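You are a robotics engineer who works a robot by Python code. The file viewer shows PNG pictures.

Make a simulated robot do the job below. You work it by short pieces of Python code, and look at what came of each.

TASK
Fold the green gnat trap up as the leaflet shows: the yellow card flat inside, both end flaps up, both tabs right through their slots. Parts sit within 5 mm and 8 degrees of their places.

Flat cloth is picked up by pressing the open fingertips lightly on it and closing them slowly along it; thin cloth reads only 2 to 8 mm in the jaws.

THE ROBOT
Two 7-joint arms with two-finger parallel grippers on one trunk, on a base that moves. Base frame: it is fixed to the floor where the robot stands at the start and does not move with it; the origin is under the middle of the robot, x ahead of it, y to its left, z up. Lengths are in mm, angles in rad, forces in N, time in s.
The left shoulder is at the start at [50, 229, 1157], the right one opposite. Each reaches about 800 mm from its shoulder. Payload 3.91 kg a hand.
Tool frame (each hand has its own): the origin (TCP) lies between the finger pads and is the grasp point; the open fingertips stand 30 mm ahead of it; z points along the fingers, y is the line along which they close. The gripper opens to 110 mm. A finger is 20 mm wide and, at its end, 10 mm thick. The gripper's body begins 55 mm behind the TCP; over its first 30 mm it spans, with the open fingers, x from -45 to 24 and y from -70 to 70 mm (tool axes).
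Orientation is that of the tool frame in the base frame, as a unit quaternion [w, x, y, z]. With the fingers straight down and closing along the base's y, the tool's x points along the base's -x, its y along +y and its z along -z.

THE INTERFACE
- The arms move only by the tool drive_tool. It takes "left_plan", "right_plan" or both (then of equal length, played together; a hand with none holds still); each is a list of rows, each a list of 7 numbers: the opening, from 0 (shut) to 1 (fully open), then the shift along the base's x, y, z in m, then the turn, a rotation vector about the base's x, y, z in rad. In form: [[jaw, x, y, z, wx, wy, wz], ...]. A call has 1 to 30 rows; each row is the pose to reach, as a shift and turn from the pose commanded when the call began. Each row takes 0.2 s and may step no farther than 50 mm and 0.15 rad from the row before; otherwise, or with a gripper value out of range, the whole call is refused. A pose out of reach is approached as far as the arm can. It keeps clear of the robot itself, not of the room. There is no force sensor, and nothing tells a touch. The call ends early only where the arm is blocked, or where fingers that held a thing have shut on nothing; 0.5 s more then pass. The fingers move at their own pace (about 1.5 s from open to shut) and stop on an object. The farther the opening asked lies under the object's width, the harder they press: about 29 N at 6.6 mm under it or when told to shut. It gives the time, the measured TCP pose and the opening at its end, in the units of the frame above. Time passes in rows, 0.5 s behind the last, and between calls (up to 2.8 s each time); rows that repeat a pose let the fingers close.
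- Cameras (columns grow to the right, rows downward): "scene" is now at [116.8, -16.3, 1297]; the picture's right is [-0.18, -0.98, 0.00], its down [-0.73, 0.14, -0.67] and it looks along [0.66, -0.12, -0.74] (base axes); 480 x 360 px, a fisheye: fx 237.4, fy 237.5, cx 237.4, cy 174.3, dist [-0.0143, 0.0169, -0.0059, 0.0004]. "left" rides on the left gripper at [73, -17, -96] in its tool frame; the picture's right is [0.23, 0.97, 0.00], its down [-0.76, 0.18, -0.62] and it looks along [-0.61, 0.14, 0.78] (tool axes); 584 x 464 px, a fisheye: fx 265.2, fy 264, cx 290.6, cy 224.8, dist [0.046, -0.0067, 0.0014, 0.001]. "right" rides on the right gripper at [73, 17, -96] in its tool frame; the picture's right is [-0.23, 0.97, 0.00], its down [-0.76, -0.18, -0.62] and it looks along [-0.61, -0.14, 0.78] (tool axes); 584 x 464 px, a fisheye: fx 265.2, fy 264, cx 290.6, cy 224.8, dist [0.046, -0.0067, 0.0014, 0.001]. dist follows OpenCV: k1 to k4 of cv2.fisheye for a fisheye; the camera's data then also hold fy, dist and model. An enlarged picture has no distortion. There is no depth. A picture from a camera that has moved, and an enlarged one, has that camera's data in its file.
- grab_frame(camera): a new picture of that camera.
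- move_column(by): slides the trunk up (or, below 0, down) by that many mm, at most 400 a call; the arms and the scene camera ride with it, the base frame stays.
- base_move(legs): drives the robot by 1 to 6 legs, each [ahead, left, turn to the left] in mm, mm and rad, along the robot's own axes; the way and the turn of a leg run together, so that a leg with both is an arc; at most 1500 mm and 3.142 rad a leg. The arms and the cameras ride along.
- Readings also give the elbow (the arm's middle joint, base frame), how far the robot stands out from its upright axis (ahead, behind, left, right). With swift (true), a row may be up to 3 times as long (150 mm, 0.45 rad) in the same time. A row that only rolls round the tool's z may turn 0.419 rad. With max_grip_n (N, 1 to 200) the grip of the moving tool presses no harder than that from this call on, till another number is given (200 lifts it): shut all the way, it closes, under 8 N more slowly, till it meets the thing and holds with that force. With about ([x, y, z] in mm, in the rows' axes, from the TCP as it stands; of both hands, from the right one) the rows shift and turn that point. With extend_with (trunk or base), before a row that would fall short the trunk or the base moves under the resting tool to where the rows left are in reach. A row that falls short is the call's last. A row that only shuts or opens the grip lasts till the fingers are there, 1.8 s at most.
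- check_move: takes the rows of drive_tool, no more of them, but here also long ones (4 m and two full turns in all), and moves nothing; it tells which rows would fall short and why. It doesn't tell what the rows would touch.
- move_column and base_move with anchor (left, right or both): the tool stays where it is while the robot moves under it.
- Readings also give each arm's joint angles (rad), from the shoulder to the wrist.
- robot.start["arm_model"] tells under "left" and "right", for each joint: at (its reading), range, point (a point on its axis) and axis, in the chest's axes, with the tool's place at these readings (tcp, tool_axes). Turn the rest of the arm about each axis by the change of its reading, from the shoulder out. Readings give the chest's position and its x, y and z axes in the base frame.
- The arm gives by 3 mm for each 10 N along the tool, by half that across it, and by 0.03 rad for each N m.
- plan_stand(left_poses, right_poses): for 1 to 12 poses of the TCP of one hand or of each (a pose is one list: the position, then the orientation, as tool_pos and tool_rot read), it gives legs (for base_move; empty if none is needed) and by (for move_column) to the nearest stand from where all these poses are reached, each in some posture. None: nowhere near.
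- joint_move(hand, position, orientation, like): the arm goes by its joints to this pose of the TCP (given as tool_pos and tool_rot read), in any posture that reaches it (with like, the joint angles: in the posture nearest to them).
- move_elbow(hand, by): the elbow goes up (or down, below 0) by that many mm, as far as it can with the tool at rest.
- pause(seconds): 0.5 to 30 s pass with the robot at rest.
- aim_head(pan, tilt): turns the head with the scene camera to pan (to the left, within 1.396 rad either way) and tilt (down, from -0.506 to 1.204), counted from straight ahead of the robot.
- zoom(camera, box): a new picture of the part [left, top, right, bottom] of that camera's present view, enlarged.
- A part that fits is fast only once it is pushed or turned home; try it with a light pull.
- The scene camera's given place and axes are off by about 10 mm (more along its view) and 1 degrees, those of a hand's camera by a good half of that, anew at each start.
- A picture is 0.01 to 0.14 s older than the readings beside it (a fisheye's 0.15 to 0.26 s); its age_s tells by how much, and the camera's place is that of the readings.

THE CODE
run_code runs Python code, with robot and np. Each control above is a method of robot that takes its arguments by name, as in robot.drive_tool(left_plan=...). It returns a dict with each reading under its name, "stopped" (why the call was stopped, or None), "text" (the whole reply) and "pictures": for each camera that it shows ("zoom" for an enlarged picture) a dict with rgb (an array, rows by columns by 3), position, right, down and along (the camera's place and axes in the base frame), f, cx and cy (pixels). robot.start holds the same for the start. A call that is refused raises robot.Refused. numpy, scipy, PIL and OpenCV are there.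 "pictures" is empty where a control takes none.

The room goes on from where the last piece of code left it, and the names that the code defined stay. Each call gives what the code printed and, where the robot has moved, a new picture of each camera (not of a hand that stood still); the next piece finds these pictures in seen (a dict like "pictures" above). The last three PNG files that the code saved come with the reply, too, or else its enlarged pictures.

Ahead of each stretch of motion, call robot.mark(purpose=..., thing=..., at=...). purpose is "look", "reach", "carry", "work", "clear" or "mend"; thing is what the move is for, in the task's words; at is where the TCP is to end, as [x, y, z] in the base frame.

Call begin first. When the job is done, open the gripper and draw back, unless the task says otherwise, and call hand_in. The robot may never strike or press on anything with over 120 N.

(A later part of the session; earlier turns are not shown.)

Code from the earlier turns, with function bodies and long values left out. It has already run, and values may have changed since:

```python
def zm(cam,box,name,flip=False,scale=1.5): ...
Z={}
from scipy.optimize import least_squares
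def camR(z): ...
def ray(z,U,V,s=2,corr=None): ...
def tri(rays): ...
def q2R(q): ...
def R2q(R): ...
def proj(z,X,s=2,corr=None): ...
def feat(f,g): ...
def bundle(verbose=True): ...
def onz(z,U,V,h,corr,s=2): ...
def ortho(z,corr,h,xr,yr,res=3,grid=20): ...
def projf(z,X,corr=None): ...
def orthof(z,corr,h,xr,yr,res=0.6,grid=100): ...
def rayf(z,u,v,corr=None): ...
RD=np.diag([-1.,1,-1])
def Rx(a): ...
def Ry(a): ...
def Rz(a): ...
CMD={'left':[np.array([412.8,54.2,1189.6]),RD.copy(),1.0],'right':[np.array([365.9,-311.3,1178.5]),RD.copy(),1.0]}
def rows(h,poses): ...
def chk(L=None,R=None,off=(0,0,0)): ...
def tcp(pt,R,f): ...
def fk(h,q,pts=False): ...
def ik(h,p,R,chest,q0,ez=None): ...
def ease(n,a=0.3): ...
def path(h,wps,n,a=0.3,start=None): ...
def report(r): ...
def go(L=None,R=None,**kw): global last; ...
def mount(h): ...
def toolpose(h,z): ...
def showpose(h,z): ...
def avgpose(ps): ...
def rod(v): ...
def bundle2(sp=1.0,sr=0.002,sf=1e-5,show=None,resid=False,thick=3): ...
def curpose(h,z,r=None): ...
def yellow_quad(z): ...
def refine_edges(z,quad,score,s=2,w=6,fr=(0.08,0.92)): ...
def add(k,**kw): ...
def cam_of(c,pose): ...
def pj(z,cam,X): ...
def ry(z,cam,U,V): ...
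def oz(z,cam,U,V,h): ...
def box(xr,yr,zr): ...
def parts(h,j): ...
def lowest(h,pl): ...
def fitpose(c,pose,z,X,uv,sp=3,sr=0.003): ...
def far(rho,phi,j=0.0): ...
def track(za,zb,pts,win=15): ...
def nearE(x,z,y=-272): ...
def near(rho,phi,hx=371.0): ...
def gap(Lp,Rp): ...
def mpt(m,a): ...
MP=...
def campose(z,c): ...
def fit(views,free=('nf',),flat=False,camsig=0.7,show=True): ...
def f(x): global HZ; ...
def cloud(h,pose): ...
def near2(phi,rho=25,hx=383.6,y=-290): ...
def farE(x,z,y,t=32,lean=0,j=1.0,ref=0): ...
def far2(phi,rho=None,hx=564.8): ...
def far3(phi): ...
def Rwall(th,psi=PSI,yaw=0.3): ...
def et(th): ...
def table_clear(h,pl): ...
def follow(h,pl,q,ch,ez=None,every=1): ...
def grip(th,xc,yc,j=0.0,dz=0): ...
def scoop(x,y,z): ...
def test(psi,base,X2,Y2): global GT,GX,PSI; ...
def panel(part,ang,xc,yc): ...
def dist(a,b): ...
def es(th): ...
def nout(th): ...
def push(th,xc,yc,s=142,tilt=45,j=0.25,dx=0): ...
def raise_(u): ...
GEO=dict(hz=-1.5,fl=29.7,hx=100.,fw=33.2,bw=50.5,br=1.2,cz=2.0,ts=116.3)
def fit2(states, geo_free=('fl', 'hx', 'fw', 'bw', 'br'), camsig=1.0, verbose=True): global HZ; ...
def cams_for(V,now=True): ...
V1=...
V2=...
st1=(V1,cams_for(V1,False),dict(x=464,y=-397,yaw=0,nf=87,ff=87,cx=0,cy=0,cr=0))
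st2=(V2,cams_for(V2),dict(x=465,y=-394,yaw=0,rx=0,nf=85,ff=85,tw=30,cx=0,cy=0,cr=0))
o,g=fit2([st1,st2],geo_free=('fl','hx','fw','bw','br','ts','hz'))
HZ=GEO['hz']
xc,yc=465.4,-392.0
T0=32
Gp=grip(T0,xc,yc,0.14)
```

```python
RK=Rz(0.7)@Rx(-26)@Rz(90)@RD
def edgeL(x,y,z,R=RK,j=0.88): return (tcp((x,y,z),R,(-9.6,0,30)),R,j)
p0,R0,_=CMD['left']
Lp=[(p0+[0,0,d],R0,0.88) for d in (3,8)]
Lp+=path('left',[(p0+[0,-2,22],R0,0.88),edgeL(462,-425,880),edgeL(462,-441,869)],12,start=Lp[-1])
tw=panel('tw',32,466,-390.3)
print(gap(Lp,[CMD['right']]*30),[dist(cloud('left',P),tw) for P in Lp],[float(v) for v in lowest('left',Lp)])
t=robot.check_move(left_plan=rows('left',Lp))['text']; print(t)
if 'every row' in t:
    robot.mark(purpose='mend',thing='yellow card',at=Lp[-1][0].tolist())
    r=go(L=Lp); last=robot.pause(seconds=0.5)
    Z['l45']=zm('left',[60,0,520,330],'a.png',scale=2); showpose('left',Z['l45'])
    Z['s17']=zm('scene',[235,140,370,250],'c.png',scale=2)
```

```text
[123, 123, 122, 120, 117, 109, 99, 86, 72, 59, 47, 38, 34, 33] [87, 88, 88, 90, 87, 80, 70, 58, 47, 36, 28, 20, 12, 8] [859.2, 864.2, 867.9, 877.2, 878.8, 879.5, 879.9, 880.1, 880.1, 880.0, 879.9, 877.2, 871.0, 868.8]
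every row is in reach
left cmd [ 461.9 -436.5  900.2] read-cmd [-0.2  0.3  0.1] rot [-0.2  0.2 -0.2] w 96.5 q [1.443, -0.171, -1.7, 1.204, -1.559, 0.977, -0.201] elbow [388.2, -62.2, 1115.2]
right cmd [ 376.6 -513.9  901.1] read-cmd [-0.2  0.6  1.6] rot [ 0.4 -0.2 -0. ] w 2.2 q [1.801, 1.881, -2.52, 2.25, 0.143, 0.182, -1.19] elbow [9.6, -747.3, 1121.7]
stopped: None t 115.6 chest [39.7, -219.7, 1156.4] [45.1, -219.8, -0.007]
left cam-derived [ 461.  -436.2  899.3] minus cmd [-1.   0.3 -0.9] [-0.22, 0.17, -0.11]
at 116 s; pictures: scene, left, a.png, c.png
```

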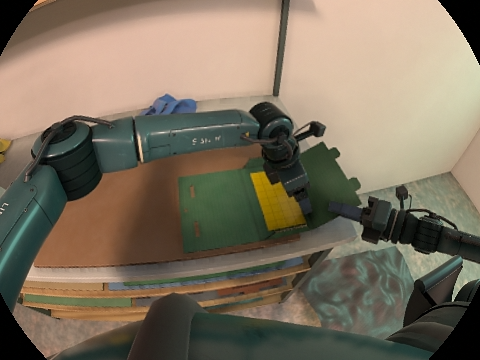

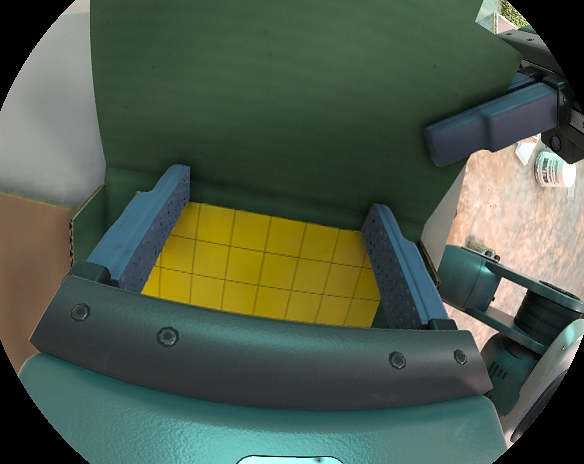

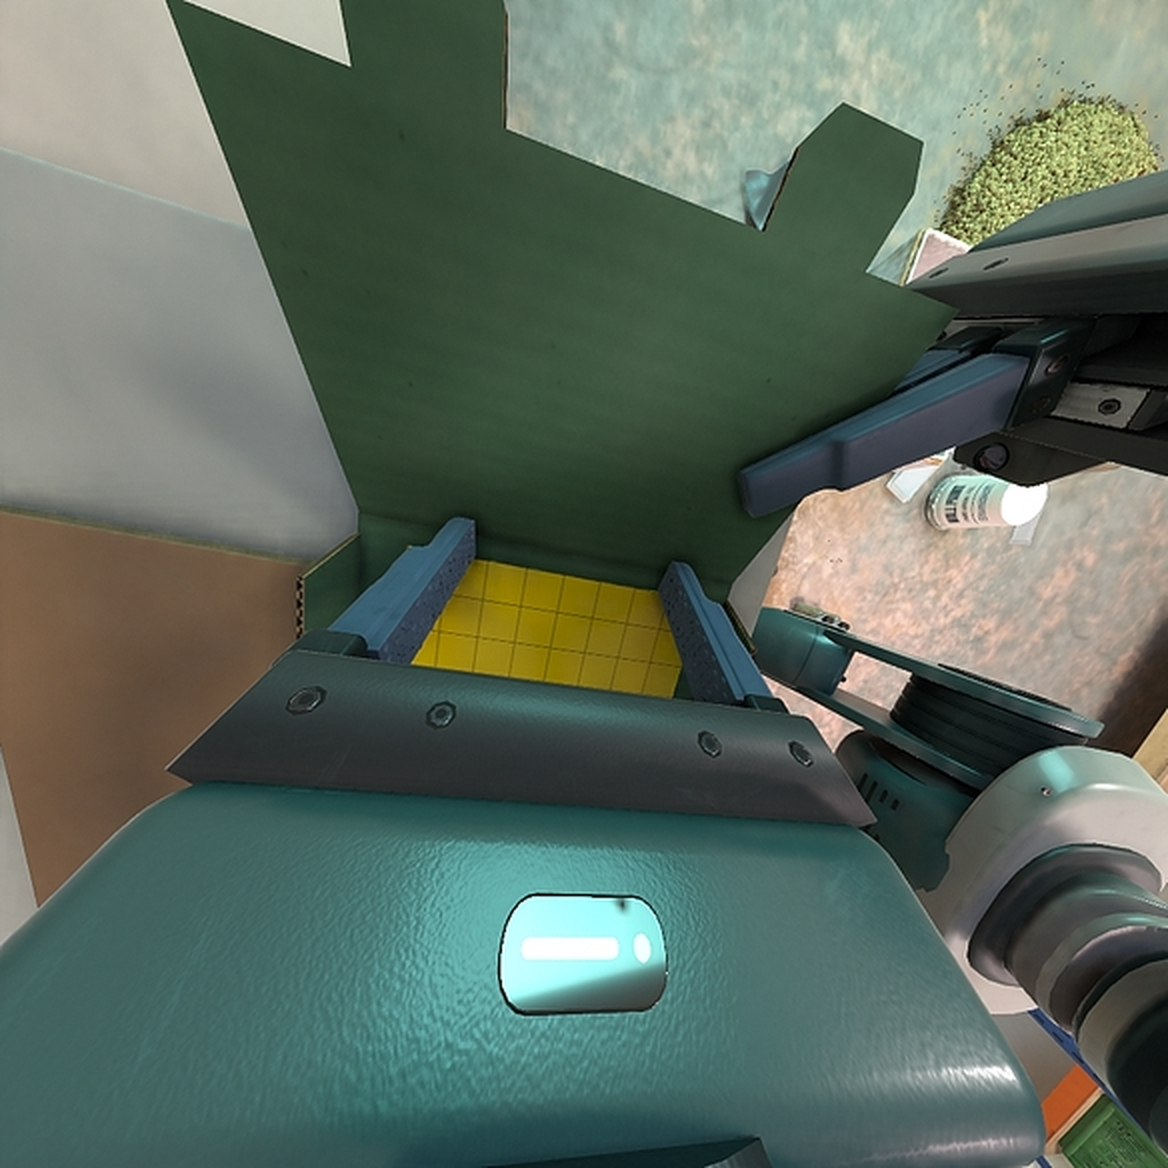

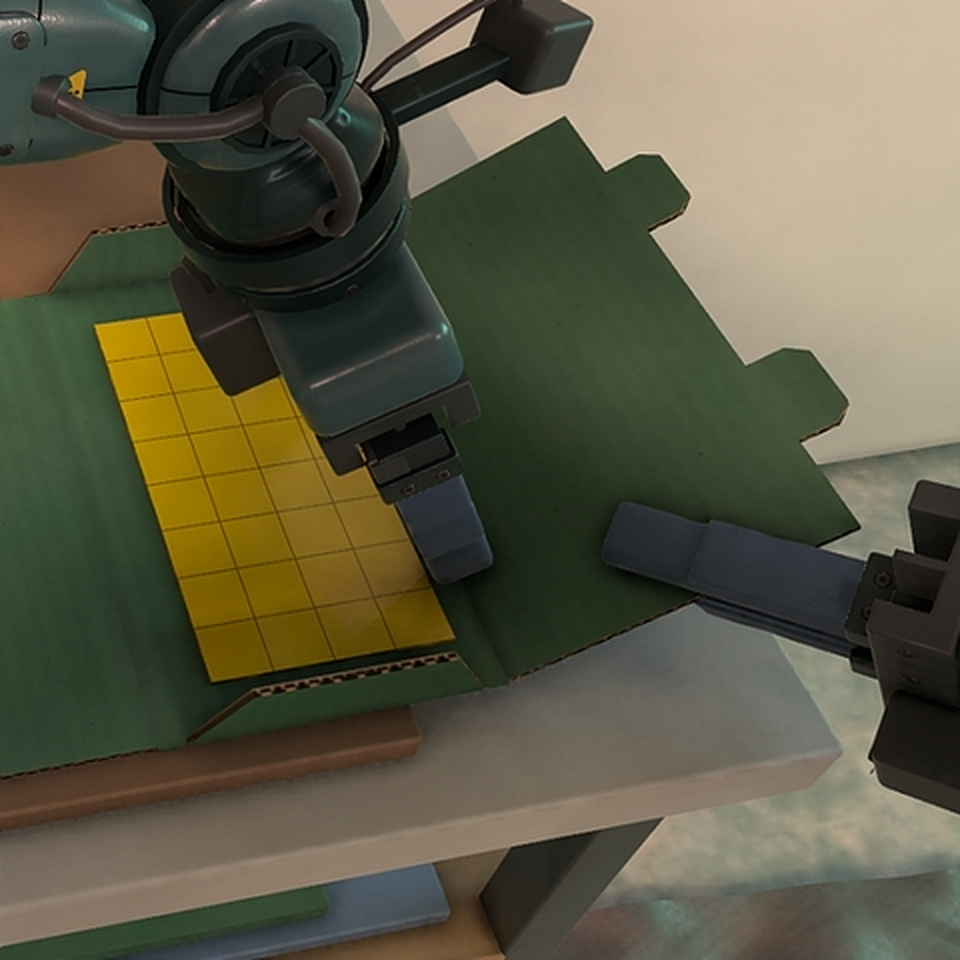

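```python
V3={'l45':(2,dict(tF1=(350,67),tF2=(505,128),tN2=(763,232),tN1=(867,271),twN=(958,308),ffR=(303,576),ffR0=(361,533))),
    's17':(2,dict(cFL=(94,324),cNR=(455,638),cNL=(211,681),ffL=(95,236),ffL0=(49,293),nfL=(256,689),nfLo=(257,697),nfR=(457,653),nfRo=(460,661),twF=(565,116),tF1=(605,171),tF2=(647,229),tN2=(745,365),tN1=(799,439),twN=(858,525)))}
o,g=fit2([(V3,cams_for(V3),dict(x=465,y=-391,z=864,yaw=0,rx=0,nf=86,ff=86,tw=32,cx=0,cy=0,cr=0))],geo_free=())
Pl=curpose('left',Z['l45']); print([Pl[0]+Pl[1]@[-9.6,s,30] for s in (53,-53)])
```

```text
{} rms 0.38
x 466.6±1.0, y -390.5±1.0, z 864.1±1.1, yaw 0.8±0.2, rx 0.6±0.4, nf 86.3±1.3, ff 85.8±2.0, tw 32.3±0.7, cx -2.6±0.8, cy -5.2±0.6, cr -0.3±0.3
   dcam {'l': [0.0, 0.3, -0.2, -0.3, -0.5, -0.8], 's': [-0.0, -0.3, 0.2, -0.7, 0.2, 0.0]}
[]
[array([ 408.4, -441. ,  868.6]), array([ 514.4, -440. ,  868.3])]
at 116 s; pictures: none, as the robot has not moved
```

```python
RK2=Rz(0.95)@Rx(-26)@Rz(90)@RD
Lp=[edgeL(*a,R=RK2) for a in [(462,-441.5,867.5),(462,-441.7,865.6),(462,-441.5,864.7),(462.2,-440.3,864.6),(462.9,-438.8,864.6),(463.7,-437.3,864.7),(464.5,-435.9,864.7),(465,-435,864.7),(465.2,-434.6,864.7)]]
robot.mark(purpose='mend',thing='yellow card',at=Lp[-1][0].tolist())
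r=go(L=Lp); last=robot.pause(seconds=0.5)
Z['l46']=zm('left',[60,0,520,330],'a.png',scale=2); showpose('left',Z['l46'])
Z['s18']=zm('scene',[235,140,370,250],'c.png',scale=2)
```

```text
left cmd [ 465.1 -430.1  895.9] read-cmd [1.4 1.4 1.1] rot [-0.1  0.2  0.1] w 96.5 q [1.438, -0.154, -1.705, 1.215, -1.564, 0.97, -0.199] elbow [390.8, -57.6, 1114.5]
right cmd [ 376.6 -513.9  901.1] read-cmd [-0.2  0.6  1.4] rot [ 0.3 -0.3  0. ] w 2.2 q [1.803, 1.88, -2.52, 2.25, 0.143, 0.182, -1.19] elbow [9.6, -747.3, 1121.7]
stopped: None t 118.0 chest [39.7, -219.7, 1156.3] [45.0, -219.8, -0.007]
left cam-derived [ 465.5 -429.9  896.4] minus cmd [0.4 0.2 0.6] [-0.21, 0.12, 0.15]
at 119 s; pictures: scene, left, a.png, c.png
```

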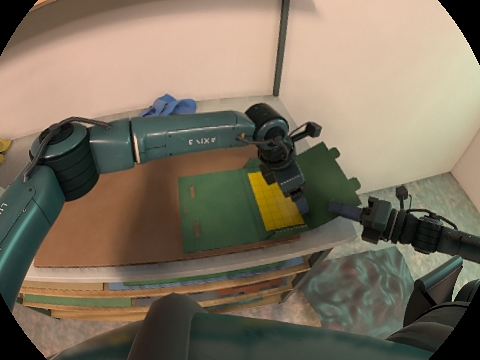

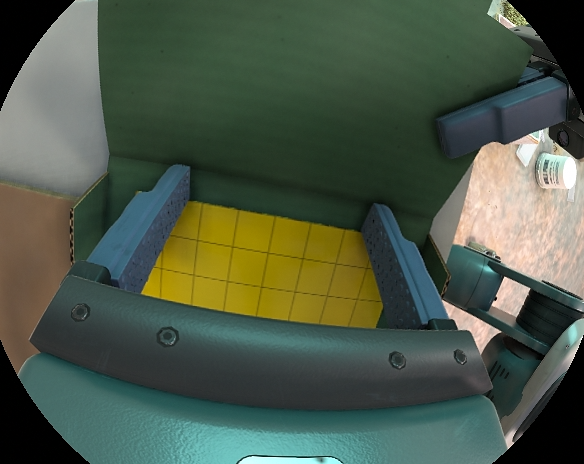

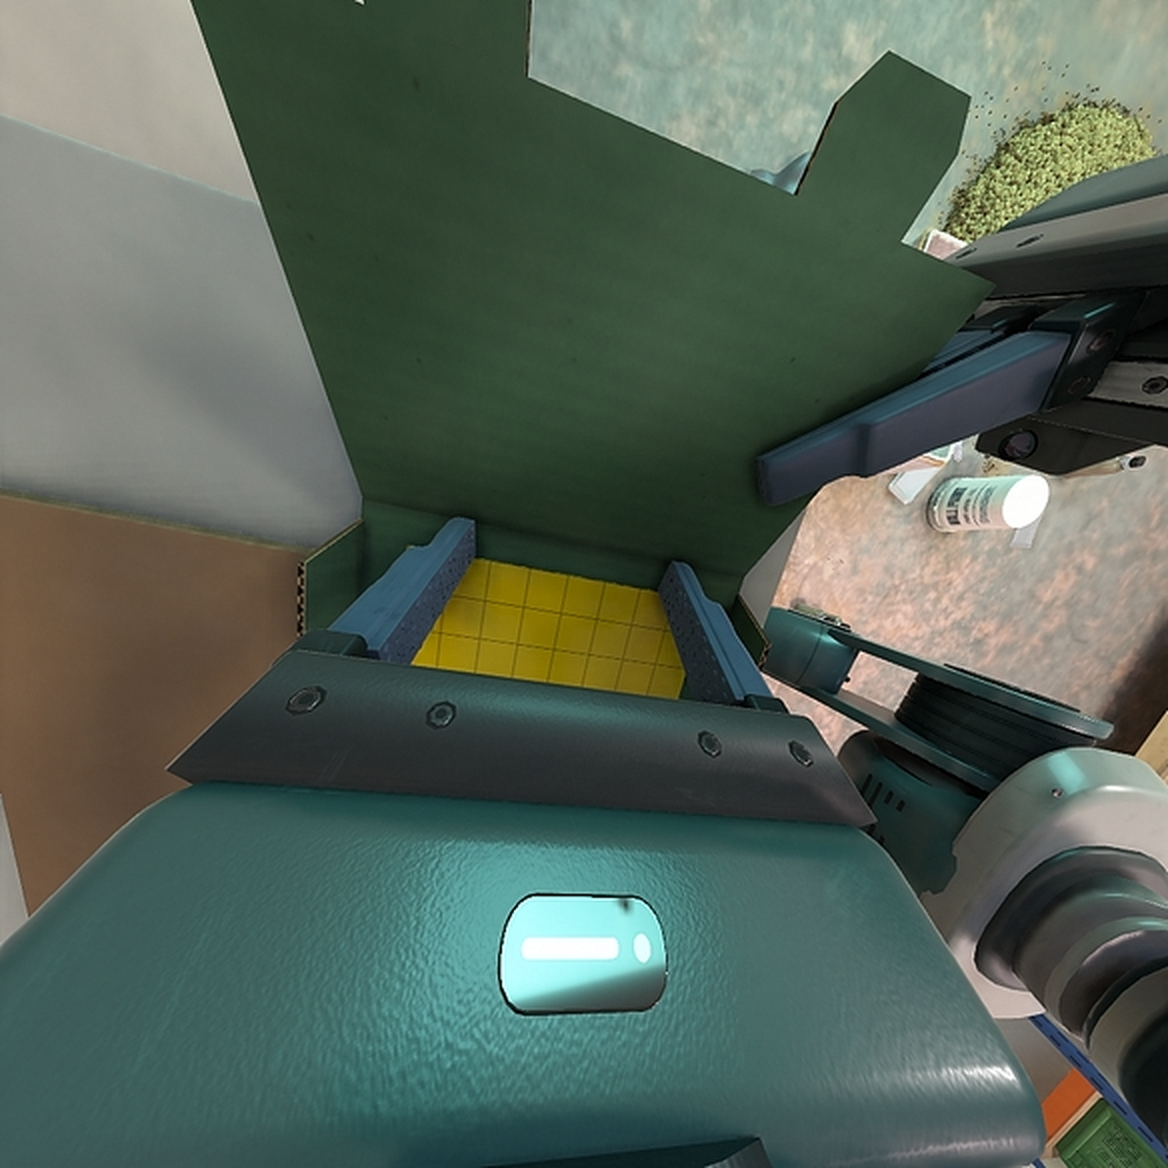

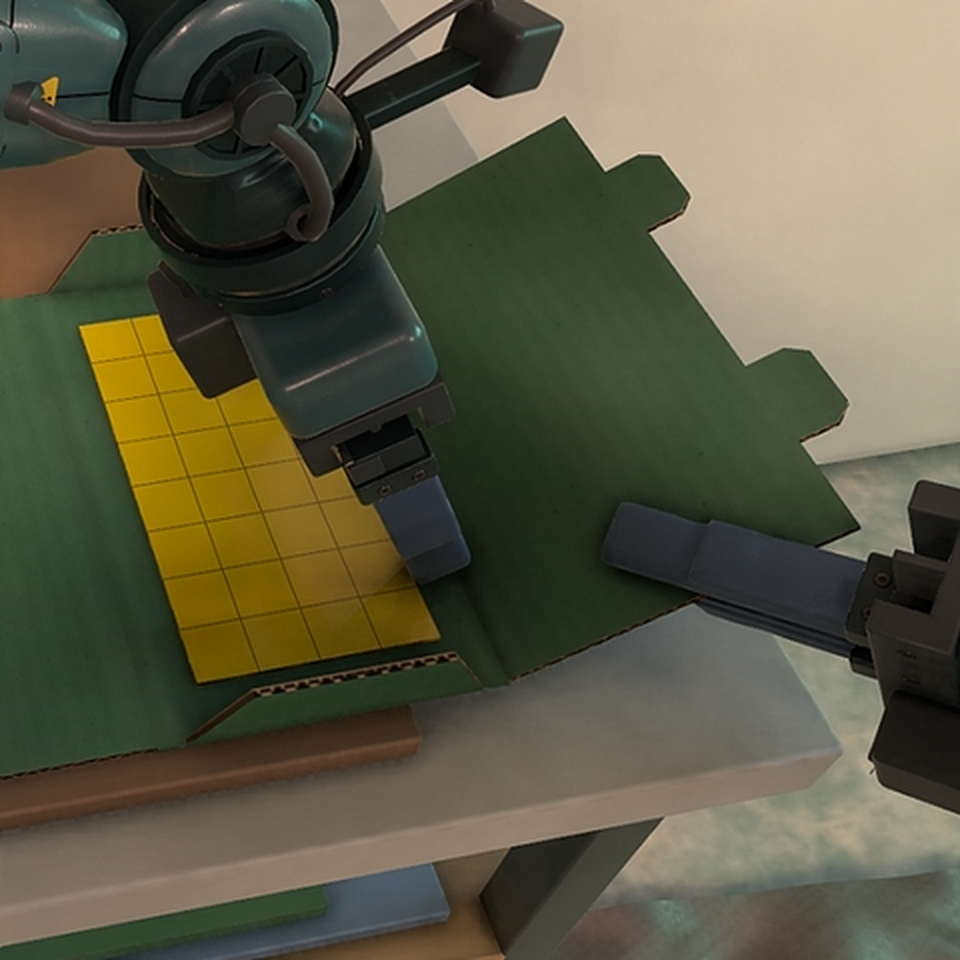

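```python
def rot_about(P,c,axis,deg):
    a=np.array(axis,float); Q=rod(a/np.linalg.norm(a)*np.radians(deg)); c=np.array(c,float); return (c+Q@(P[0]-c),Q@P[1],P[2])
G0=(CMD['right'][0].copy(),CMD['right'][1].copy(),0.0)
def upL(x,y,z,tilt=35,j=0.25,yaw=0.8):
    R=Rz(yaw)@Rx(-tilt)@Rz(90)@RD; return (tcp((x,y,z),R,(9.6,0,30)),R,j)
p0,R0,_=CMD['left']
Lp=path('left',[(p0+[0,-1,8],R0,0.88),(p0+[0,25,32],R0,0.8),upL(464,-215,918,33,0.25),upL(463.6,-167,905),upL(463.6,-167,875)],22,a=0.25)
tip=np.r_[np.zeros(12),6*ease(10)]
Rp=[rot_about(G0,(466,-416.6,861),(1,0.003,0),t) for t in tip]
def tipped(X,t): return (X-[466,-416.6,861])@Rx(t).T+[466,-416.6,861]
print([dist(cloud('left',P),tipped(panel('sw',0,465,-390.5),t)) for P,t in zip(Lp,tip)],[float(v) for v in lowest('left',Lp)],table_clear('right',Rp[-1:]))
t=robot.check_move(left_plan=rows('left',Lp),right_plan=rows('right',Rp))['text']; print(t)
if 'every row' in t:
    robot.mark(purpose='reach',thing='wall with the slots',at=Lp[-1][0].tolist())
    r=go(L=Lp,R=Rp)
    Z['l47']=zm('left',[110,0,470,290],'a.png',scale=2); showpose('left',Z['l47'])
    Z['s19']=zm('scene',[160,120,370,290],'c.png',scale=2)
```

```text
[74, 81, 89, 88, 76, 63, 51, 43, 41, 42, 43, 44, 44, 42, 39, 36, 30, 31, 23, 13, 15, 17] [867.3, 874.6, 885.3, 895.4, 897.9, 899.8, 901.3, 902.7, 903.9, 904.8, 905.6, 906.2, 906.7, 907.0, 907.2, 907.2, 903.7, 897.4, 889.1, 876.7, 867.1, 863.8] [10]
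every row is in reach
left cmd [ 463.2 -141.9  894.1] read-cmd [-0.2  0.1  0.1] rot [ 0.3  0.2 -0.3] w 27.5 q [1.379, 0.815, -1.682, 1.894, -1.438, 0.848, -0.606] elbow [313.8, 222.2, 1110.8]
right cmd [ 376.6 -517.5  890.7] read-cmd [-0.3  0.2  1.1] rot [ 0.7 -0.3 -0.2] w 2.2 q [1.78, 1.817, -2.581, 2.173, 0.525, 0.335, -1.504] elbow [25.1, -752.2, 1125.2]
stopped: None t 123.3 chest [39.6, -219.8, 1156.6] [45.0, -219.9, -0.007]
left cam-derived [ 463.2 -141.7  892.6] minus cmd [-0.1  0.2 -1.5] [-0.02, 0.16, -0.19]
at 123 s; pictures: scene, right, left, a.png, c.png
```

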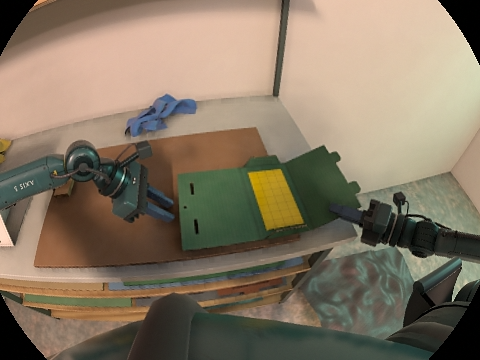

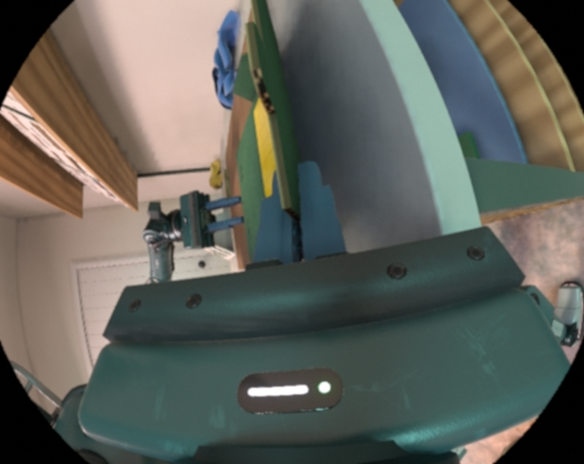

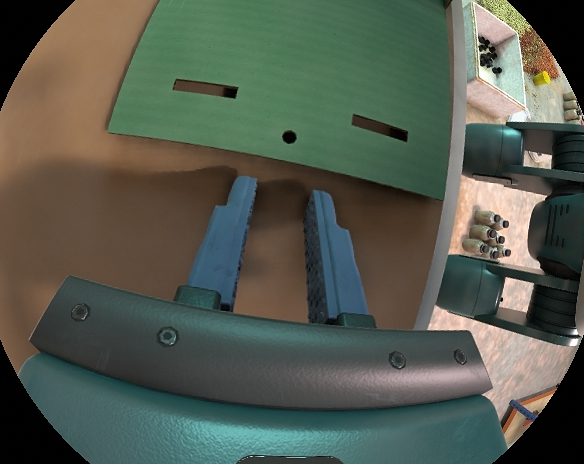

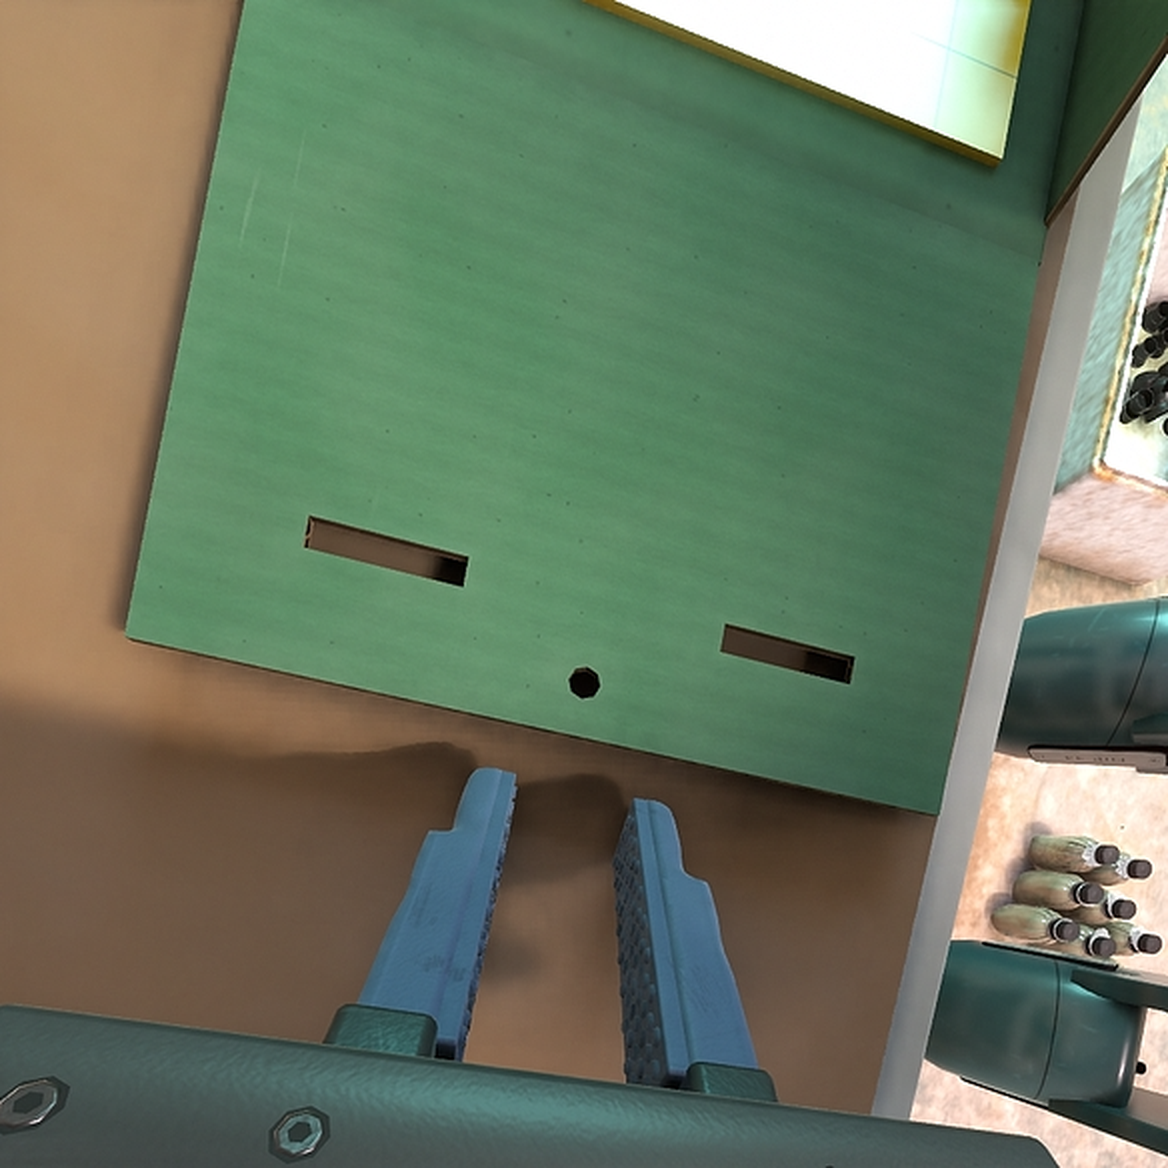

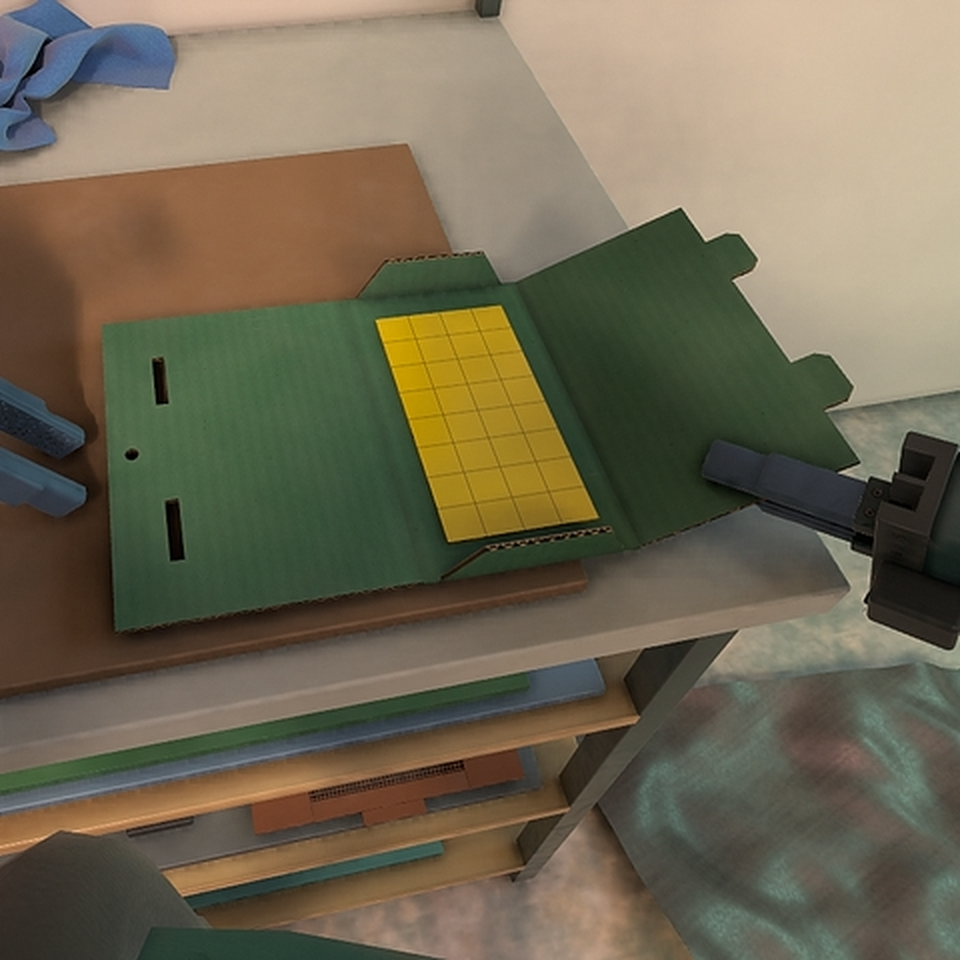

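```python
SL0,SL1=116.3,123.3
MP.update(sF1=('sw',67.7,SL1,0),sF2=('sw',67.7,SL0,0),sF3=('sw',32.3,SL0,0),sF4=('sw',32.3,SL1,0),sN1=('sw',-32.3,SL1,0),sN2=('sw',-32.3,SL0,0),sN3=('sw',-67.7,SL0,0),sN4=('sw',-67.7,SL1,0))
V4={'l47':(2,dict(swF=(126,637),swN=(938,814),hole=(584,683),sF1=(304,546),sF2=(308,516),sF3=(469,557),sF4=(466,587),sN1=(721,651),sN2=(725,623),sN3=(854,657),sN4=(851,684),cNL=(1003,157))),
    's19':(2,dict(swF=(103,324),swN=(114,630),hole=(131,454),cFL=(375,319),cFR=(500,305),cNR=(598,517),cNL=(447,540),ffL=(388,264),ffR=(483,255),ffL0=(360,297),nfL=(485,546),nfR=(609,526),twF=(681,207),tF1=(704,241),tF2=(731,279),tN2=(792,362),tN1=(823,408),twN=(859,461)))}
o,g=fit2([(V4,cams_for(V4),dict(x=465,y=-391,z=864,yaw=0,rx=3,ry=0,nf=86,ff=86,tw=32,sw=0,cx=0,cy=0,cr=0))],geo_free=())
a=o[0]; Rf=Rz(a['yaw'])@Rx(a['rx'])@Ry(a['ry']); print('edge underside',np.array([a['x'],a['y'],a['z']])+Rf@mpt(('sw',0,151.8,-3),a))
Pl=curpose('left',Z['l47']); print(Pl[0]+Pl[1]@[9.6,0,30],Pl[0]+Pl[1]@[-9.6,0,30])
```

```text
{} rms 0.52
x 467.4±1.2, y -390.3±1.0, z 864.2±1.2, yaw 0.4±0.2, rx 2.9±0.7, ry -0.1±0.3, nf 86.5±2.0, ff 88.6±3.4, tw 28.3±1.7, sw -0.5±0.9, cx -1.3±0.7, cy 0.1±0.7, cr 0.4±0.4
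   dcam {'l': [-0.0, 0.3, 0.5, -0.1, -0.0, -1.7], 's': [0.0, -0.3, -0.5, -0.9, 1.2, 0.8]}
[(('l47', 'sF4'), [-2.0, -0.5])]
edge underside [ 465.7 -178.6  870.6]
[ 463.3 -166.8  874.3] [ 463.1 -151.1  863.3]
at 123 s; pictures: none, as the robot has not moved
```

```python
P=tuple(CMD['right'])
Rp=[(P[0]+[0,0,-2.2*e],P[1],0.0) for e in (0.3,0.7,1,1)]
Lp=[upL(465,-168,874.5),upL(465.5,-170,874),upL(465.7,-173,874),upL(465.7,-175,874)]
r=go(L=Lp,R=Rp)
Z['l48']=zm('left',[110,0,470,290],'a.png',scale=2); showpose('left',Z['l48'])
```

```text
left cmd [ 465.3 -149.9  893.1] read-cmd [ 0.5  0.9 -0.6] rot [ 0.3  0.2 -0.2] w 27.5 q [1.377, 0.791, -1.682, 1.88, -1.447, 0.843, -0.59] elbow [318.7, 215.7, 1109.0]
right cmd [ 376.6 -517.5  888.5] read-cmd [-1.1  0.9  2.4] rot [ 1.  -0.5 -0.3] w 2.2 q [1.744, 1.791, -2.573, 2.164, 0.623, 0.36, -1.597] elbow [33.9, -751.3, 1128.1]
stopped: None t 124.5 chest [40.0, -218.8, 1157.8] [45.1, -219.9, -0.007]
left cam-derived [ 465.1 -148.8  891.7] minus cmd [-0.3  1.1 -1.4] [0.2, 0.11, -0.1]
at 125 s; pictures: scene, left, a.png
```

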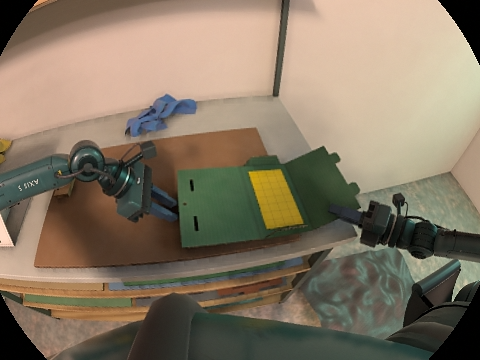

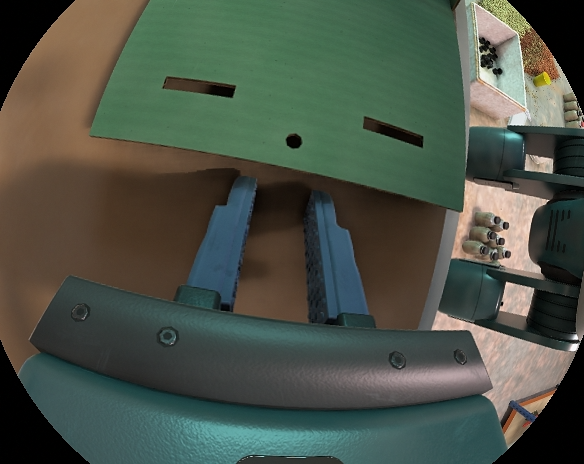

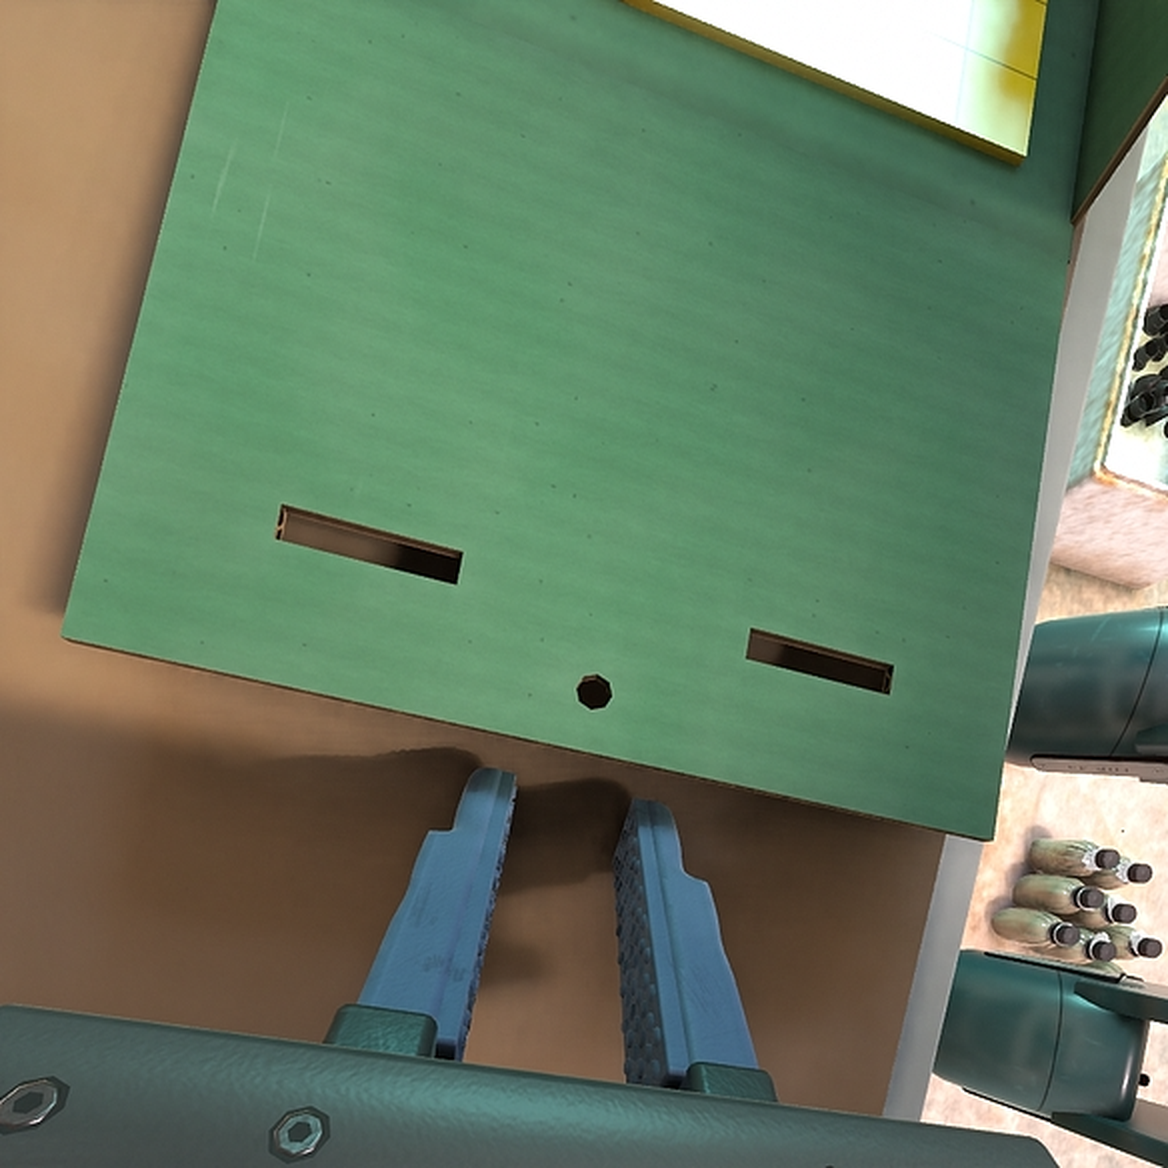

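```python
HB=np.array([467.4,-450.3,862.2]); HD=np.array([np.cos(np.radians(0.7)),np.sin(np.radians(0.7)),0])
def wallR(th,D=(0,0,0),j=0.0):
    p,R,_=rot_about(G0,HB,HD,-(th-32.3)); return (p+np.array(D,float)+[0,0,0.4],R,j)
DF=np.array([85.,55,0])
L1=path('left',[upL(465.7,-184,876.3,42),upL(465.7,-191,880,45)],5)
R1=[tuple(CMD['right'])]*3+path('right',[wallR(32.3)],5)[:2]
R2=path('right',[wallR(32.3)],5)[2:]; L2=[L1[-1]]*3
e=ease(22,0.25); sx=np.minimum(1,np.r_[ease(15,0.4),np.ones(7)])
Ds=[np.array([DF[0]*a,DF[1]*b,0]) for a,b in zip(sx,e)]
R3=[wallR(32.3+(121-32.3)*u,D) for u,D in zip(e,Ds)]; L3=[(L1[-1][0]+D,L1[-1][1],0.25) for D in Ds]
Lp=L1+L2+L3; Rp=R1+R2+R3
t=robot.check_move(left_plan=rows('left',Lp),right_plan=rows('right',Rp))['text']; print(t, table_clear('right',Rp), gap(Lp[-3:],Rp[-3:]))
if 'every row' in t:
    robot.mark(purpose='work',thing='wall with the tabs',at=Rp[-1][0].tolist())
    r=go(L=Lp,R=Rp); last=robot.pause(seconds=0.5)
    Z['l49']=zm('left',[60,0,520,290],'a.png',scale=2); showpose('left',Z['l49'])
    Z['r26']=zm('right',[100,0,420,290],'b.png',scale=2); showpose('right',Z['r26'])
```

```text
every row is in reach [10, 10, 10, 10, 12, 14, 16, 17, 17, 18, 20, 23, 29, 37, 46, 49, 51, 50, 49, 48, 47, 47, 46, 45, 43, 41, 39, 37, 36, 36] [182, 176, 174]
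left cmd [ 550.3 -108.   894.4] read-cmd [ 0.1  0.2 -0.1] rot [-0.1  0.1 -0.1] w 27.5 q [1.25, 0.768, -1.496, 1.489, -1.091, 0.941, -1.112] elbow [318.3, 211.5, 1079.6]
right cmd [ 460.4 -358.9  925.9] read-cmd [-0.4  1.3  0.6] rot [-0.2 -0.  -0.2] w 2.2 q [1.693, 0.382, -2.142, 2.229, 0.675, -1.784, -1.417] elbow [380.6, -548.3, 1182.5]
stopped: None t 130.8 chest [39.9, -218.7, 1155.2] [45.0, -219.8, -0.007]
left cam-derived [ 550.9 -106.6  894.4] minus cmd [ 0.6  1.4 -0. ] [0.02, 0.13, 0.01]
right cam-derived [ 461.1 -357.1  925.7] minus cmd [ 0.7  1.9 -0.3] [-0.18, -0.04, -0.04]
at 131 s; pictures: scene, right, left, a.png, b.png
```

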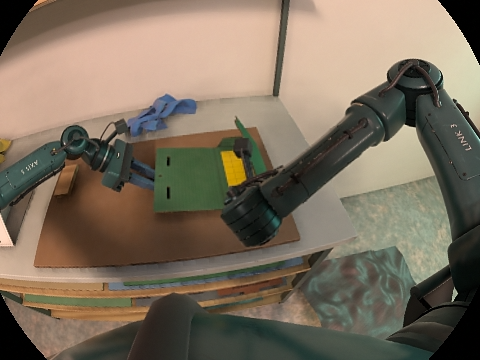

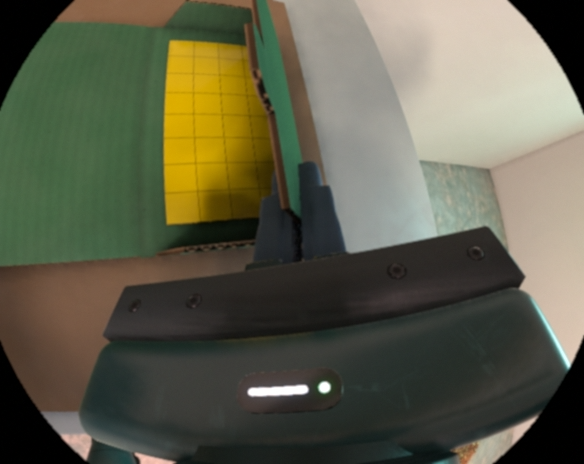

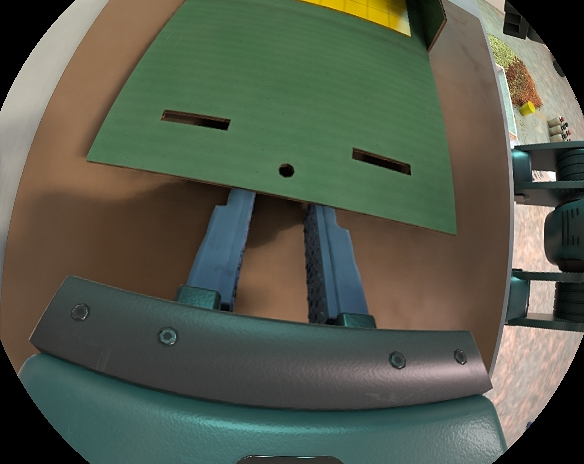

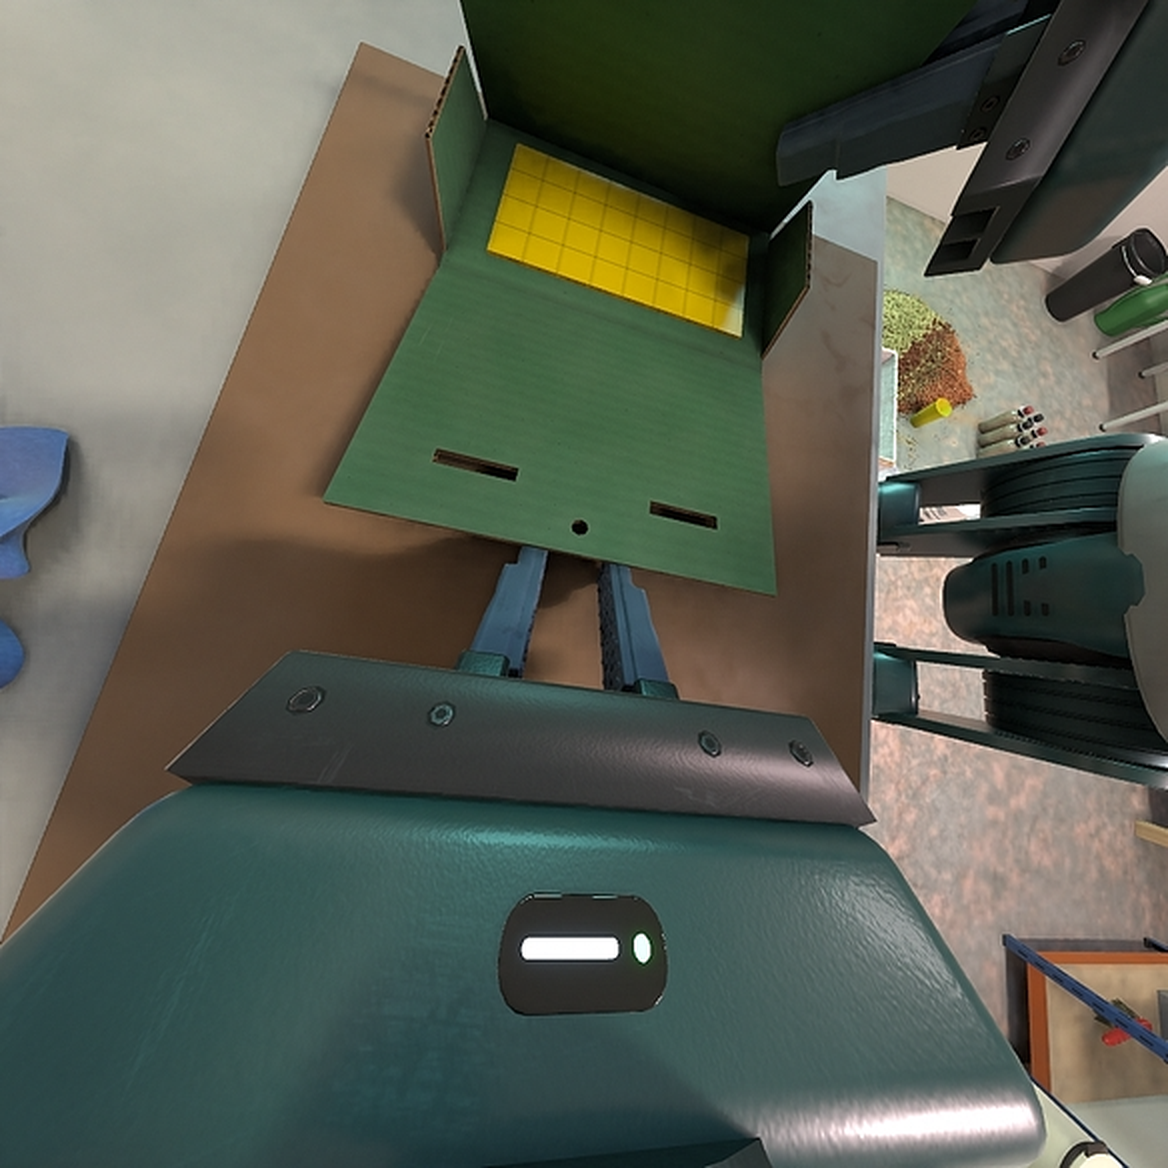

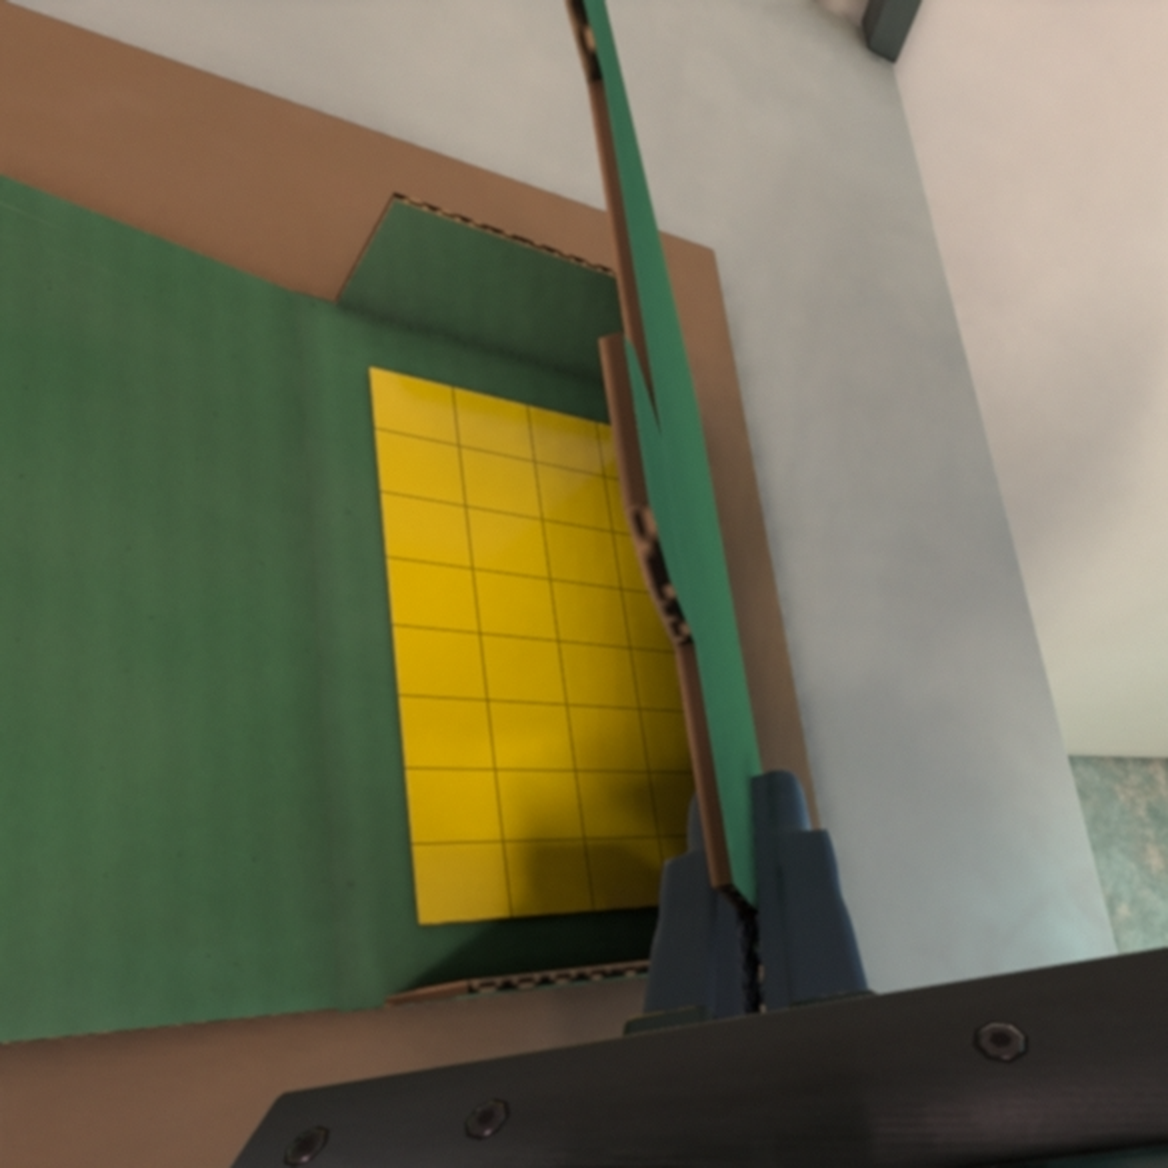

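```python
Z['s20']=zm('scene',[145,105,275,230],'c.png',scale=2)
TL=136.2
MP.update(twNo=('tw',-99.3,116.3,-3),tN1o=('tw',-66,116.3,-3),tNtF=('tw',-40,TL,0),tNtFo=('tw',-40,TL,-3),tNtN=('tw',-60,TL,0),tNtNo=('tw',-60,TL,-3),tF2o=('tw',34,116.3,-3))
V5={'l49':(2,dict(swF=(324,501),swN=(777,596),hole=(580,527),cFL=(486,251),cFR=(518,144),cNR=(750,237),cNL=(743,335),ffL=(432,136),ffR=(465,47),nfL=(805,288),nfR=(808,201),nfL0=(762,355),ffL0=(447,251))),
    'r26':(2,dict(cFL=(370,367),cNL=(419,924),ffL=(396,200),ffL0=(338,301),twN=(712,888),twNo=(731,883),tN1=(677,645),tN1o=(694,641),tNtF=(599,339),tNtFo=(625,334),tNtN=(628,511),tNtNo=(652,505)))}
o,g=fit2([(V5,cams_for(V5),dict(x=552,y=-335,z=864,yaw=0,rx=0,ry=0,nf=86,ff=86,tw=120,sw=10,cx=0,cy=0,cr=0))],geo_free=())
```

```text
{} rms 1.44
x 552.4±0.9, y -335.3±1.0, z 866.3±0.9, yaw -0.0±0.2, rx 1.9±0.4, ry -0.0±0.2, nf 88.6±2.3, ff 86.7±1.6, tw 122.9±0.4, sw 7.6±0.6, cx -1.7±0.6, cy -0.2±0.5, cr 0.6±0.3
   dcam {'l': [0.2, 0.4, 0.4, -1.3, -0.6, -1.8], 'r': [-0.2, -0.4, -0.4, 0.4, 1.1, 1.5]}
[(('l49', 'nfL0'), [-0.1, 2.1]), (('r26', 'tN1'), [-0.5, 2.5]), (('r26', 'tN1o'), [1.7, 1.9]), (('r26', 'tNtF'), [0.7, 2.1]), (('r26', 'tNtN'), [-2.7, -6.0]), (('r26', 'tNtNo'), [-1.3, -6.8])]
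at 131 s; pictures: c.png
```

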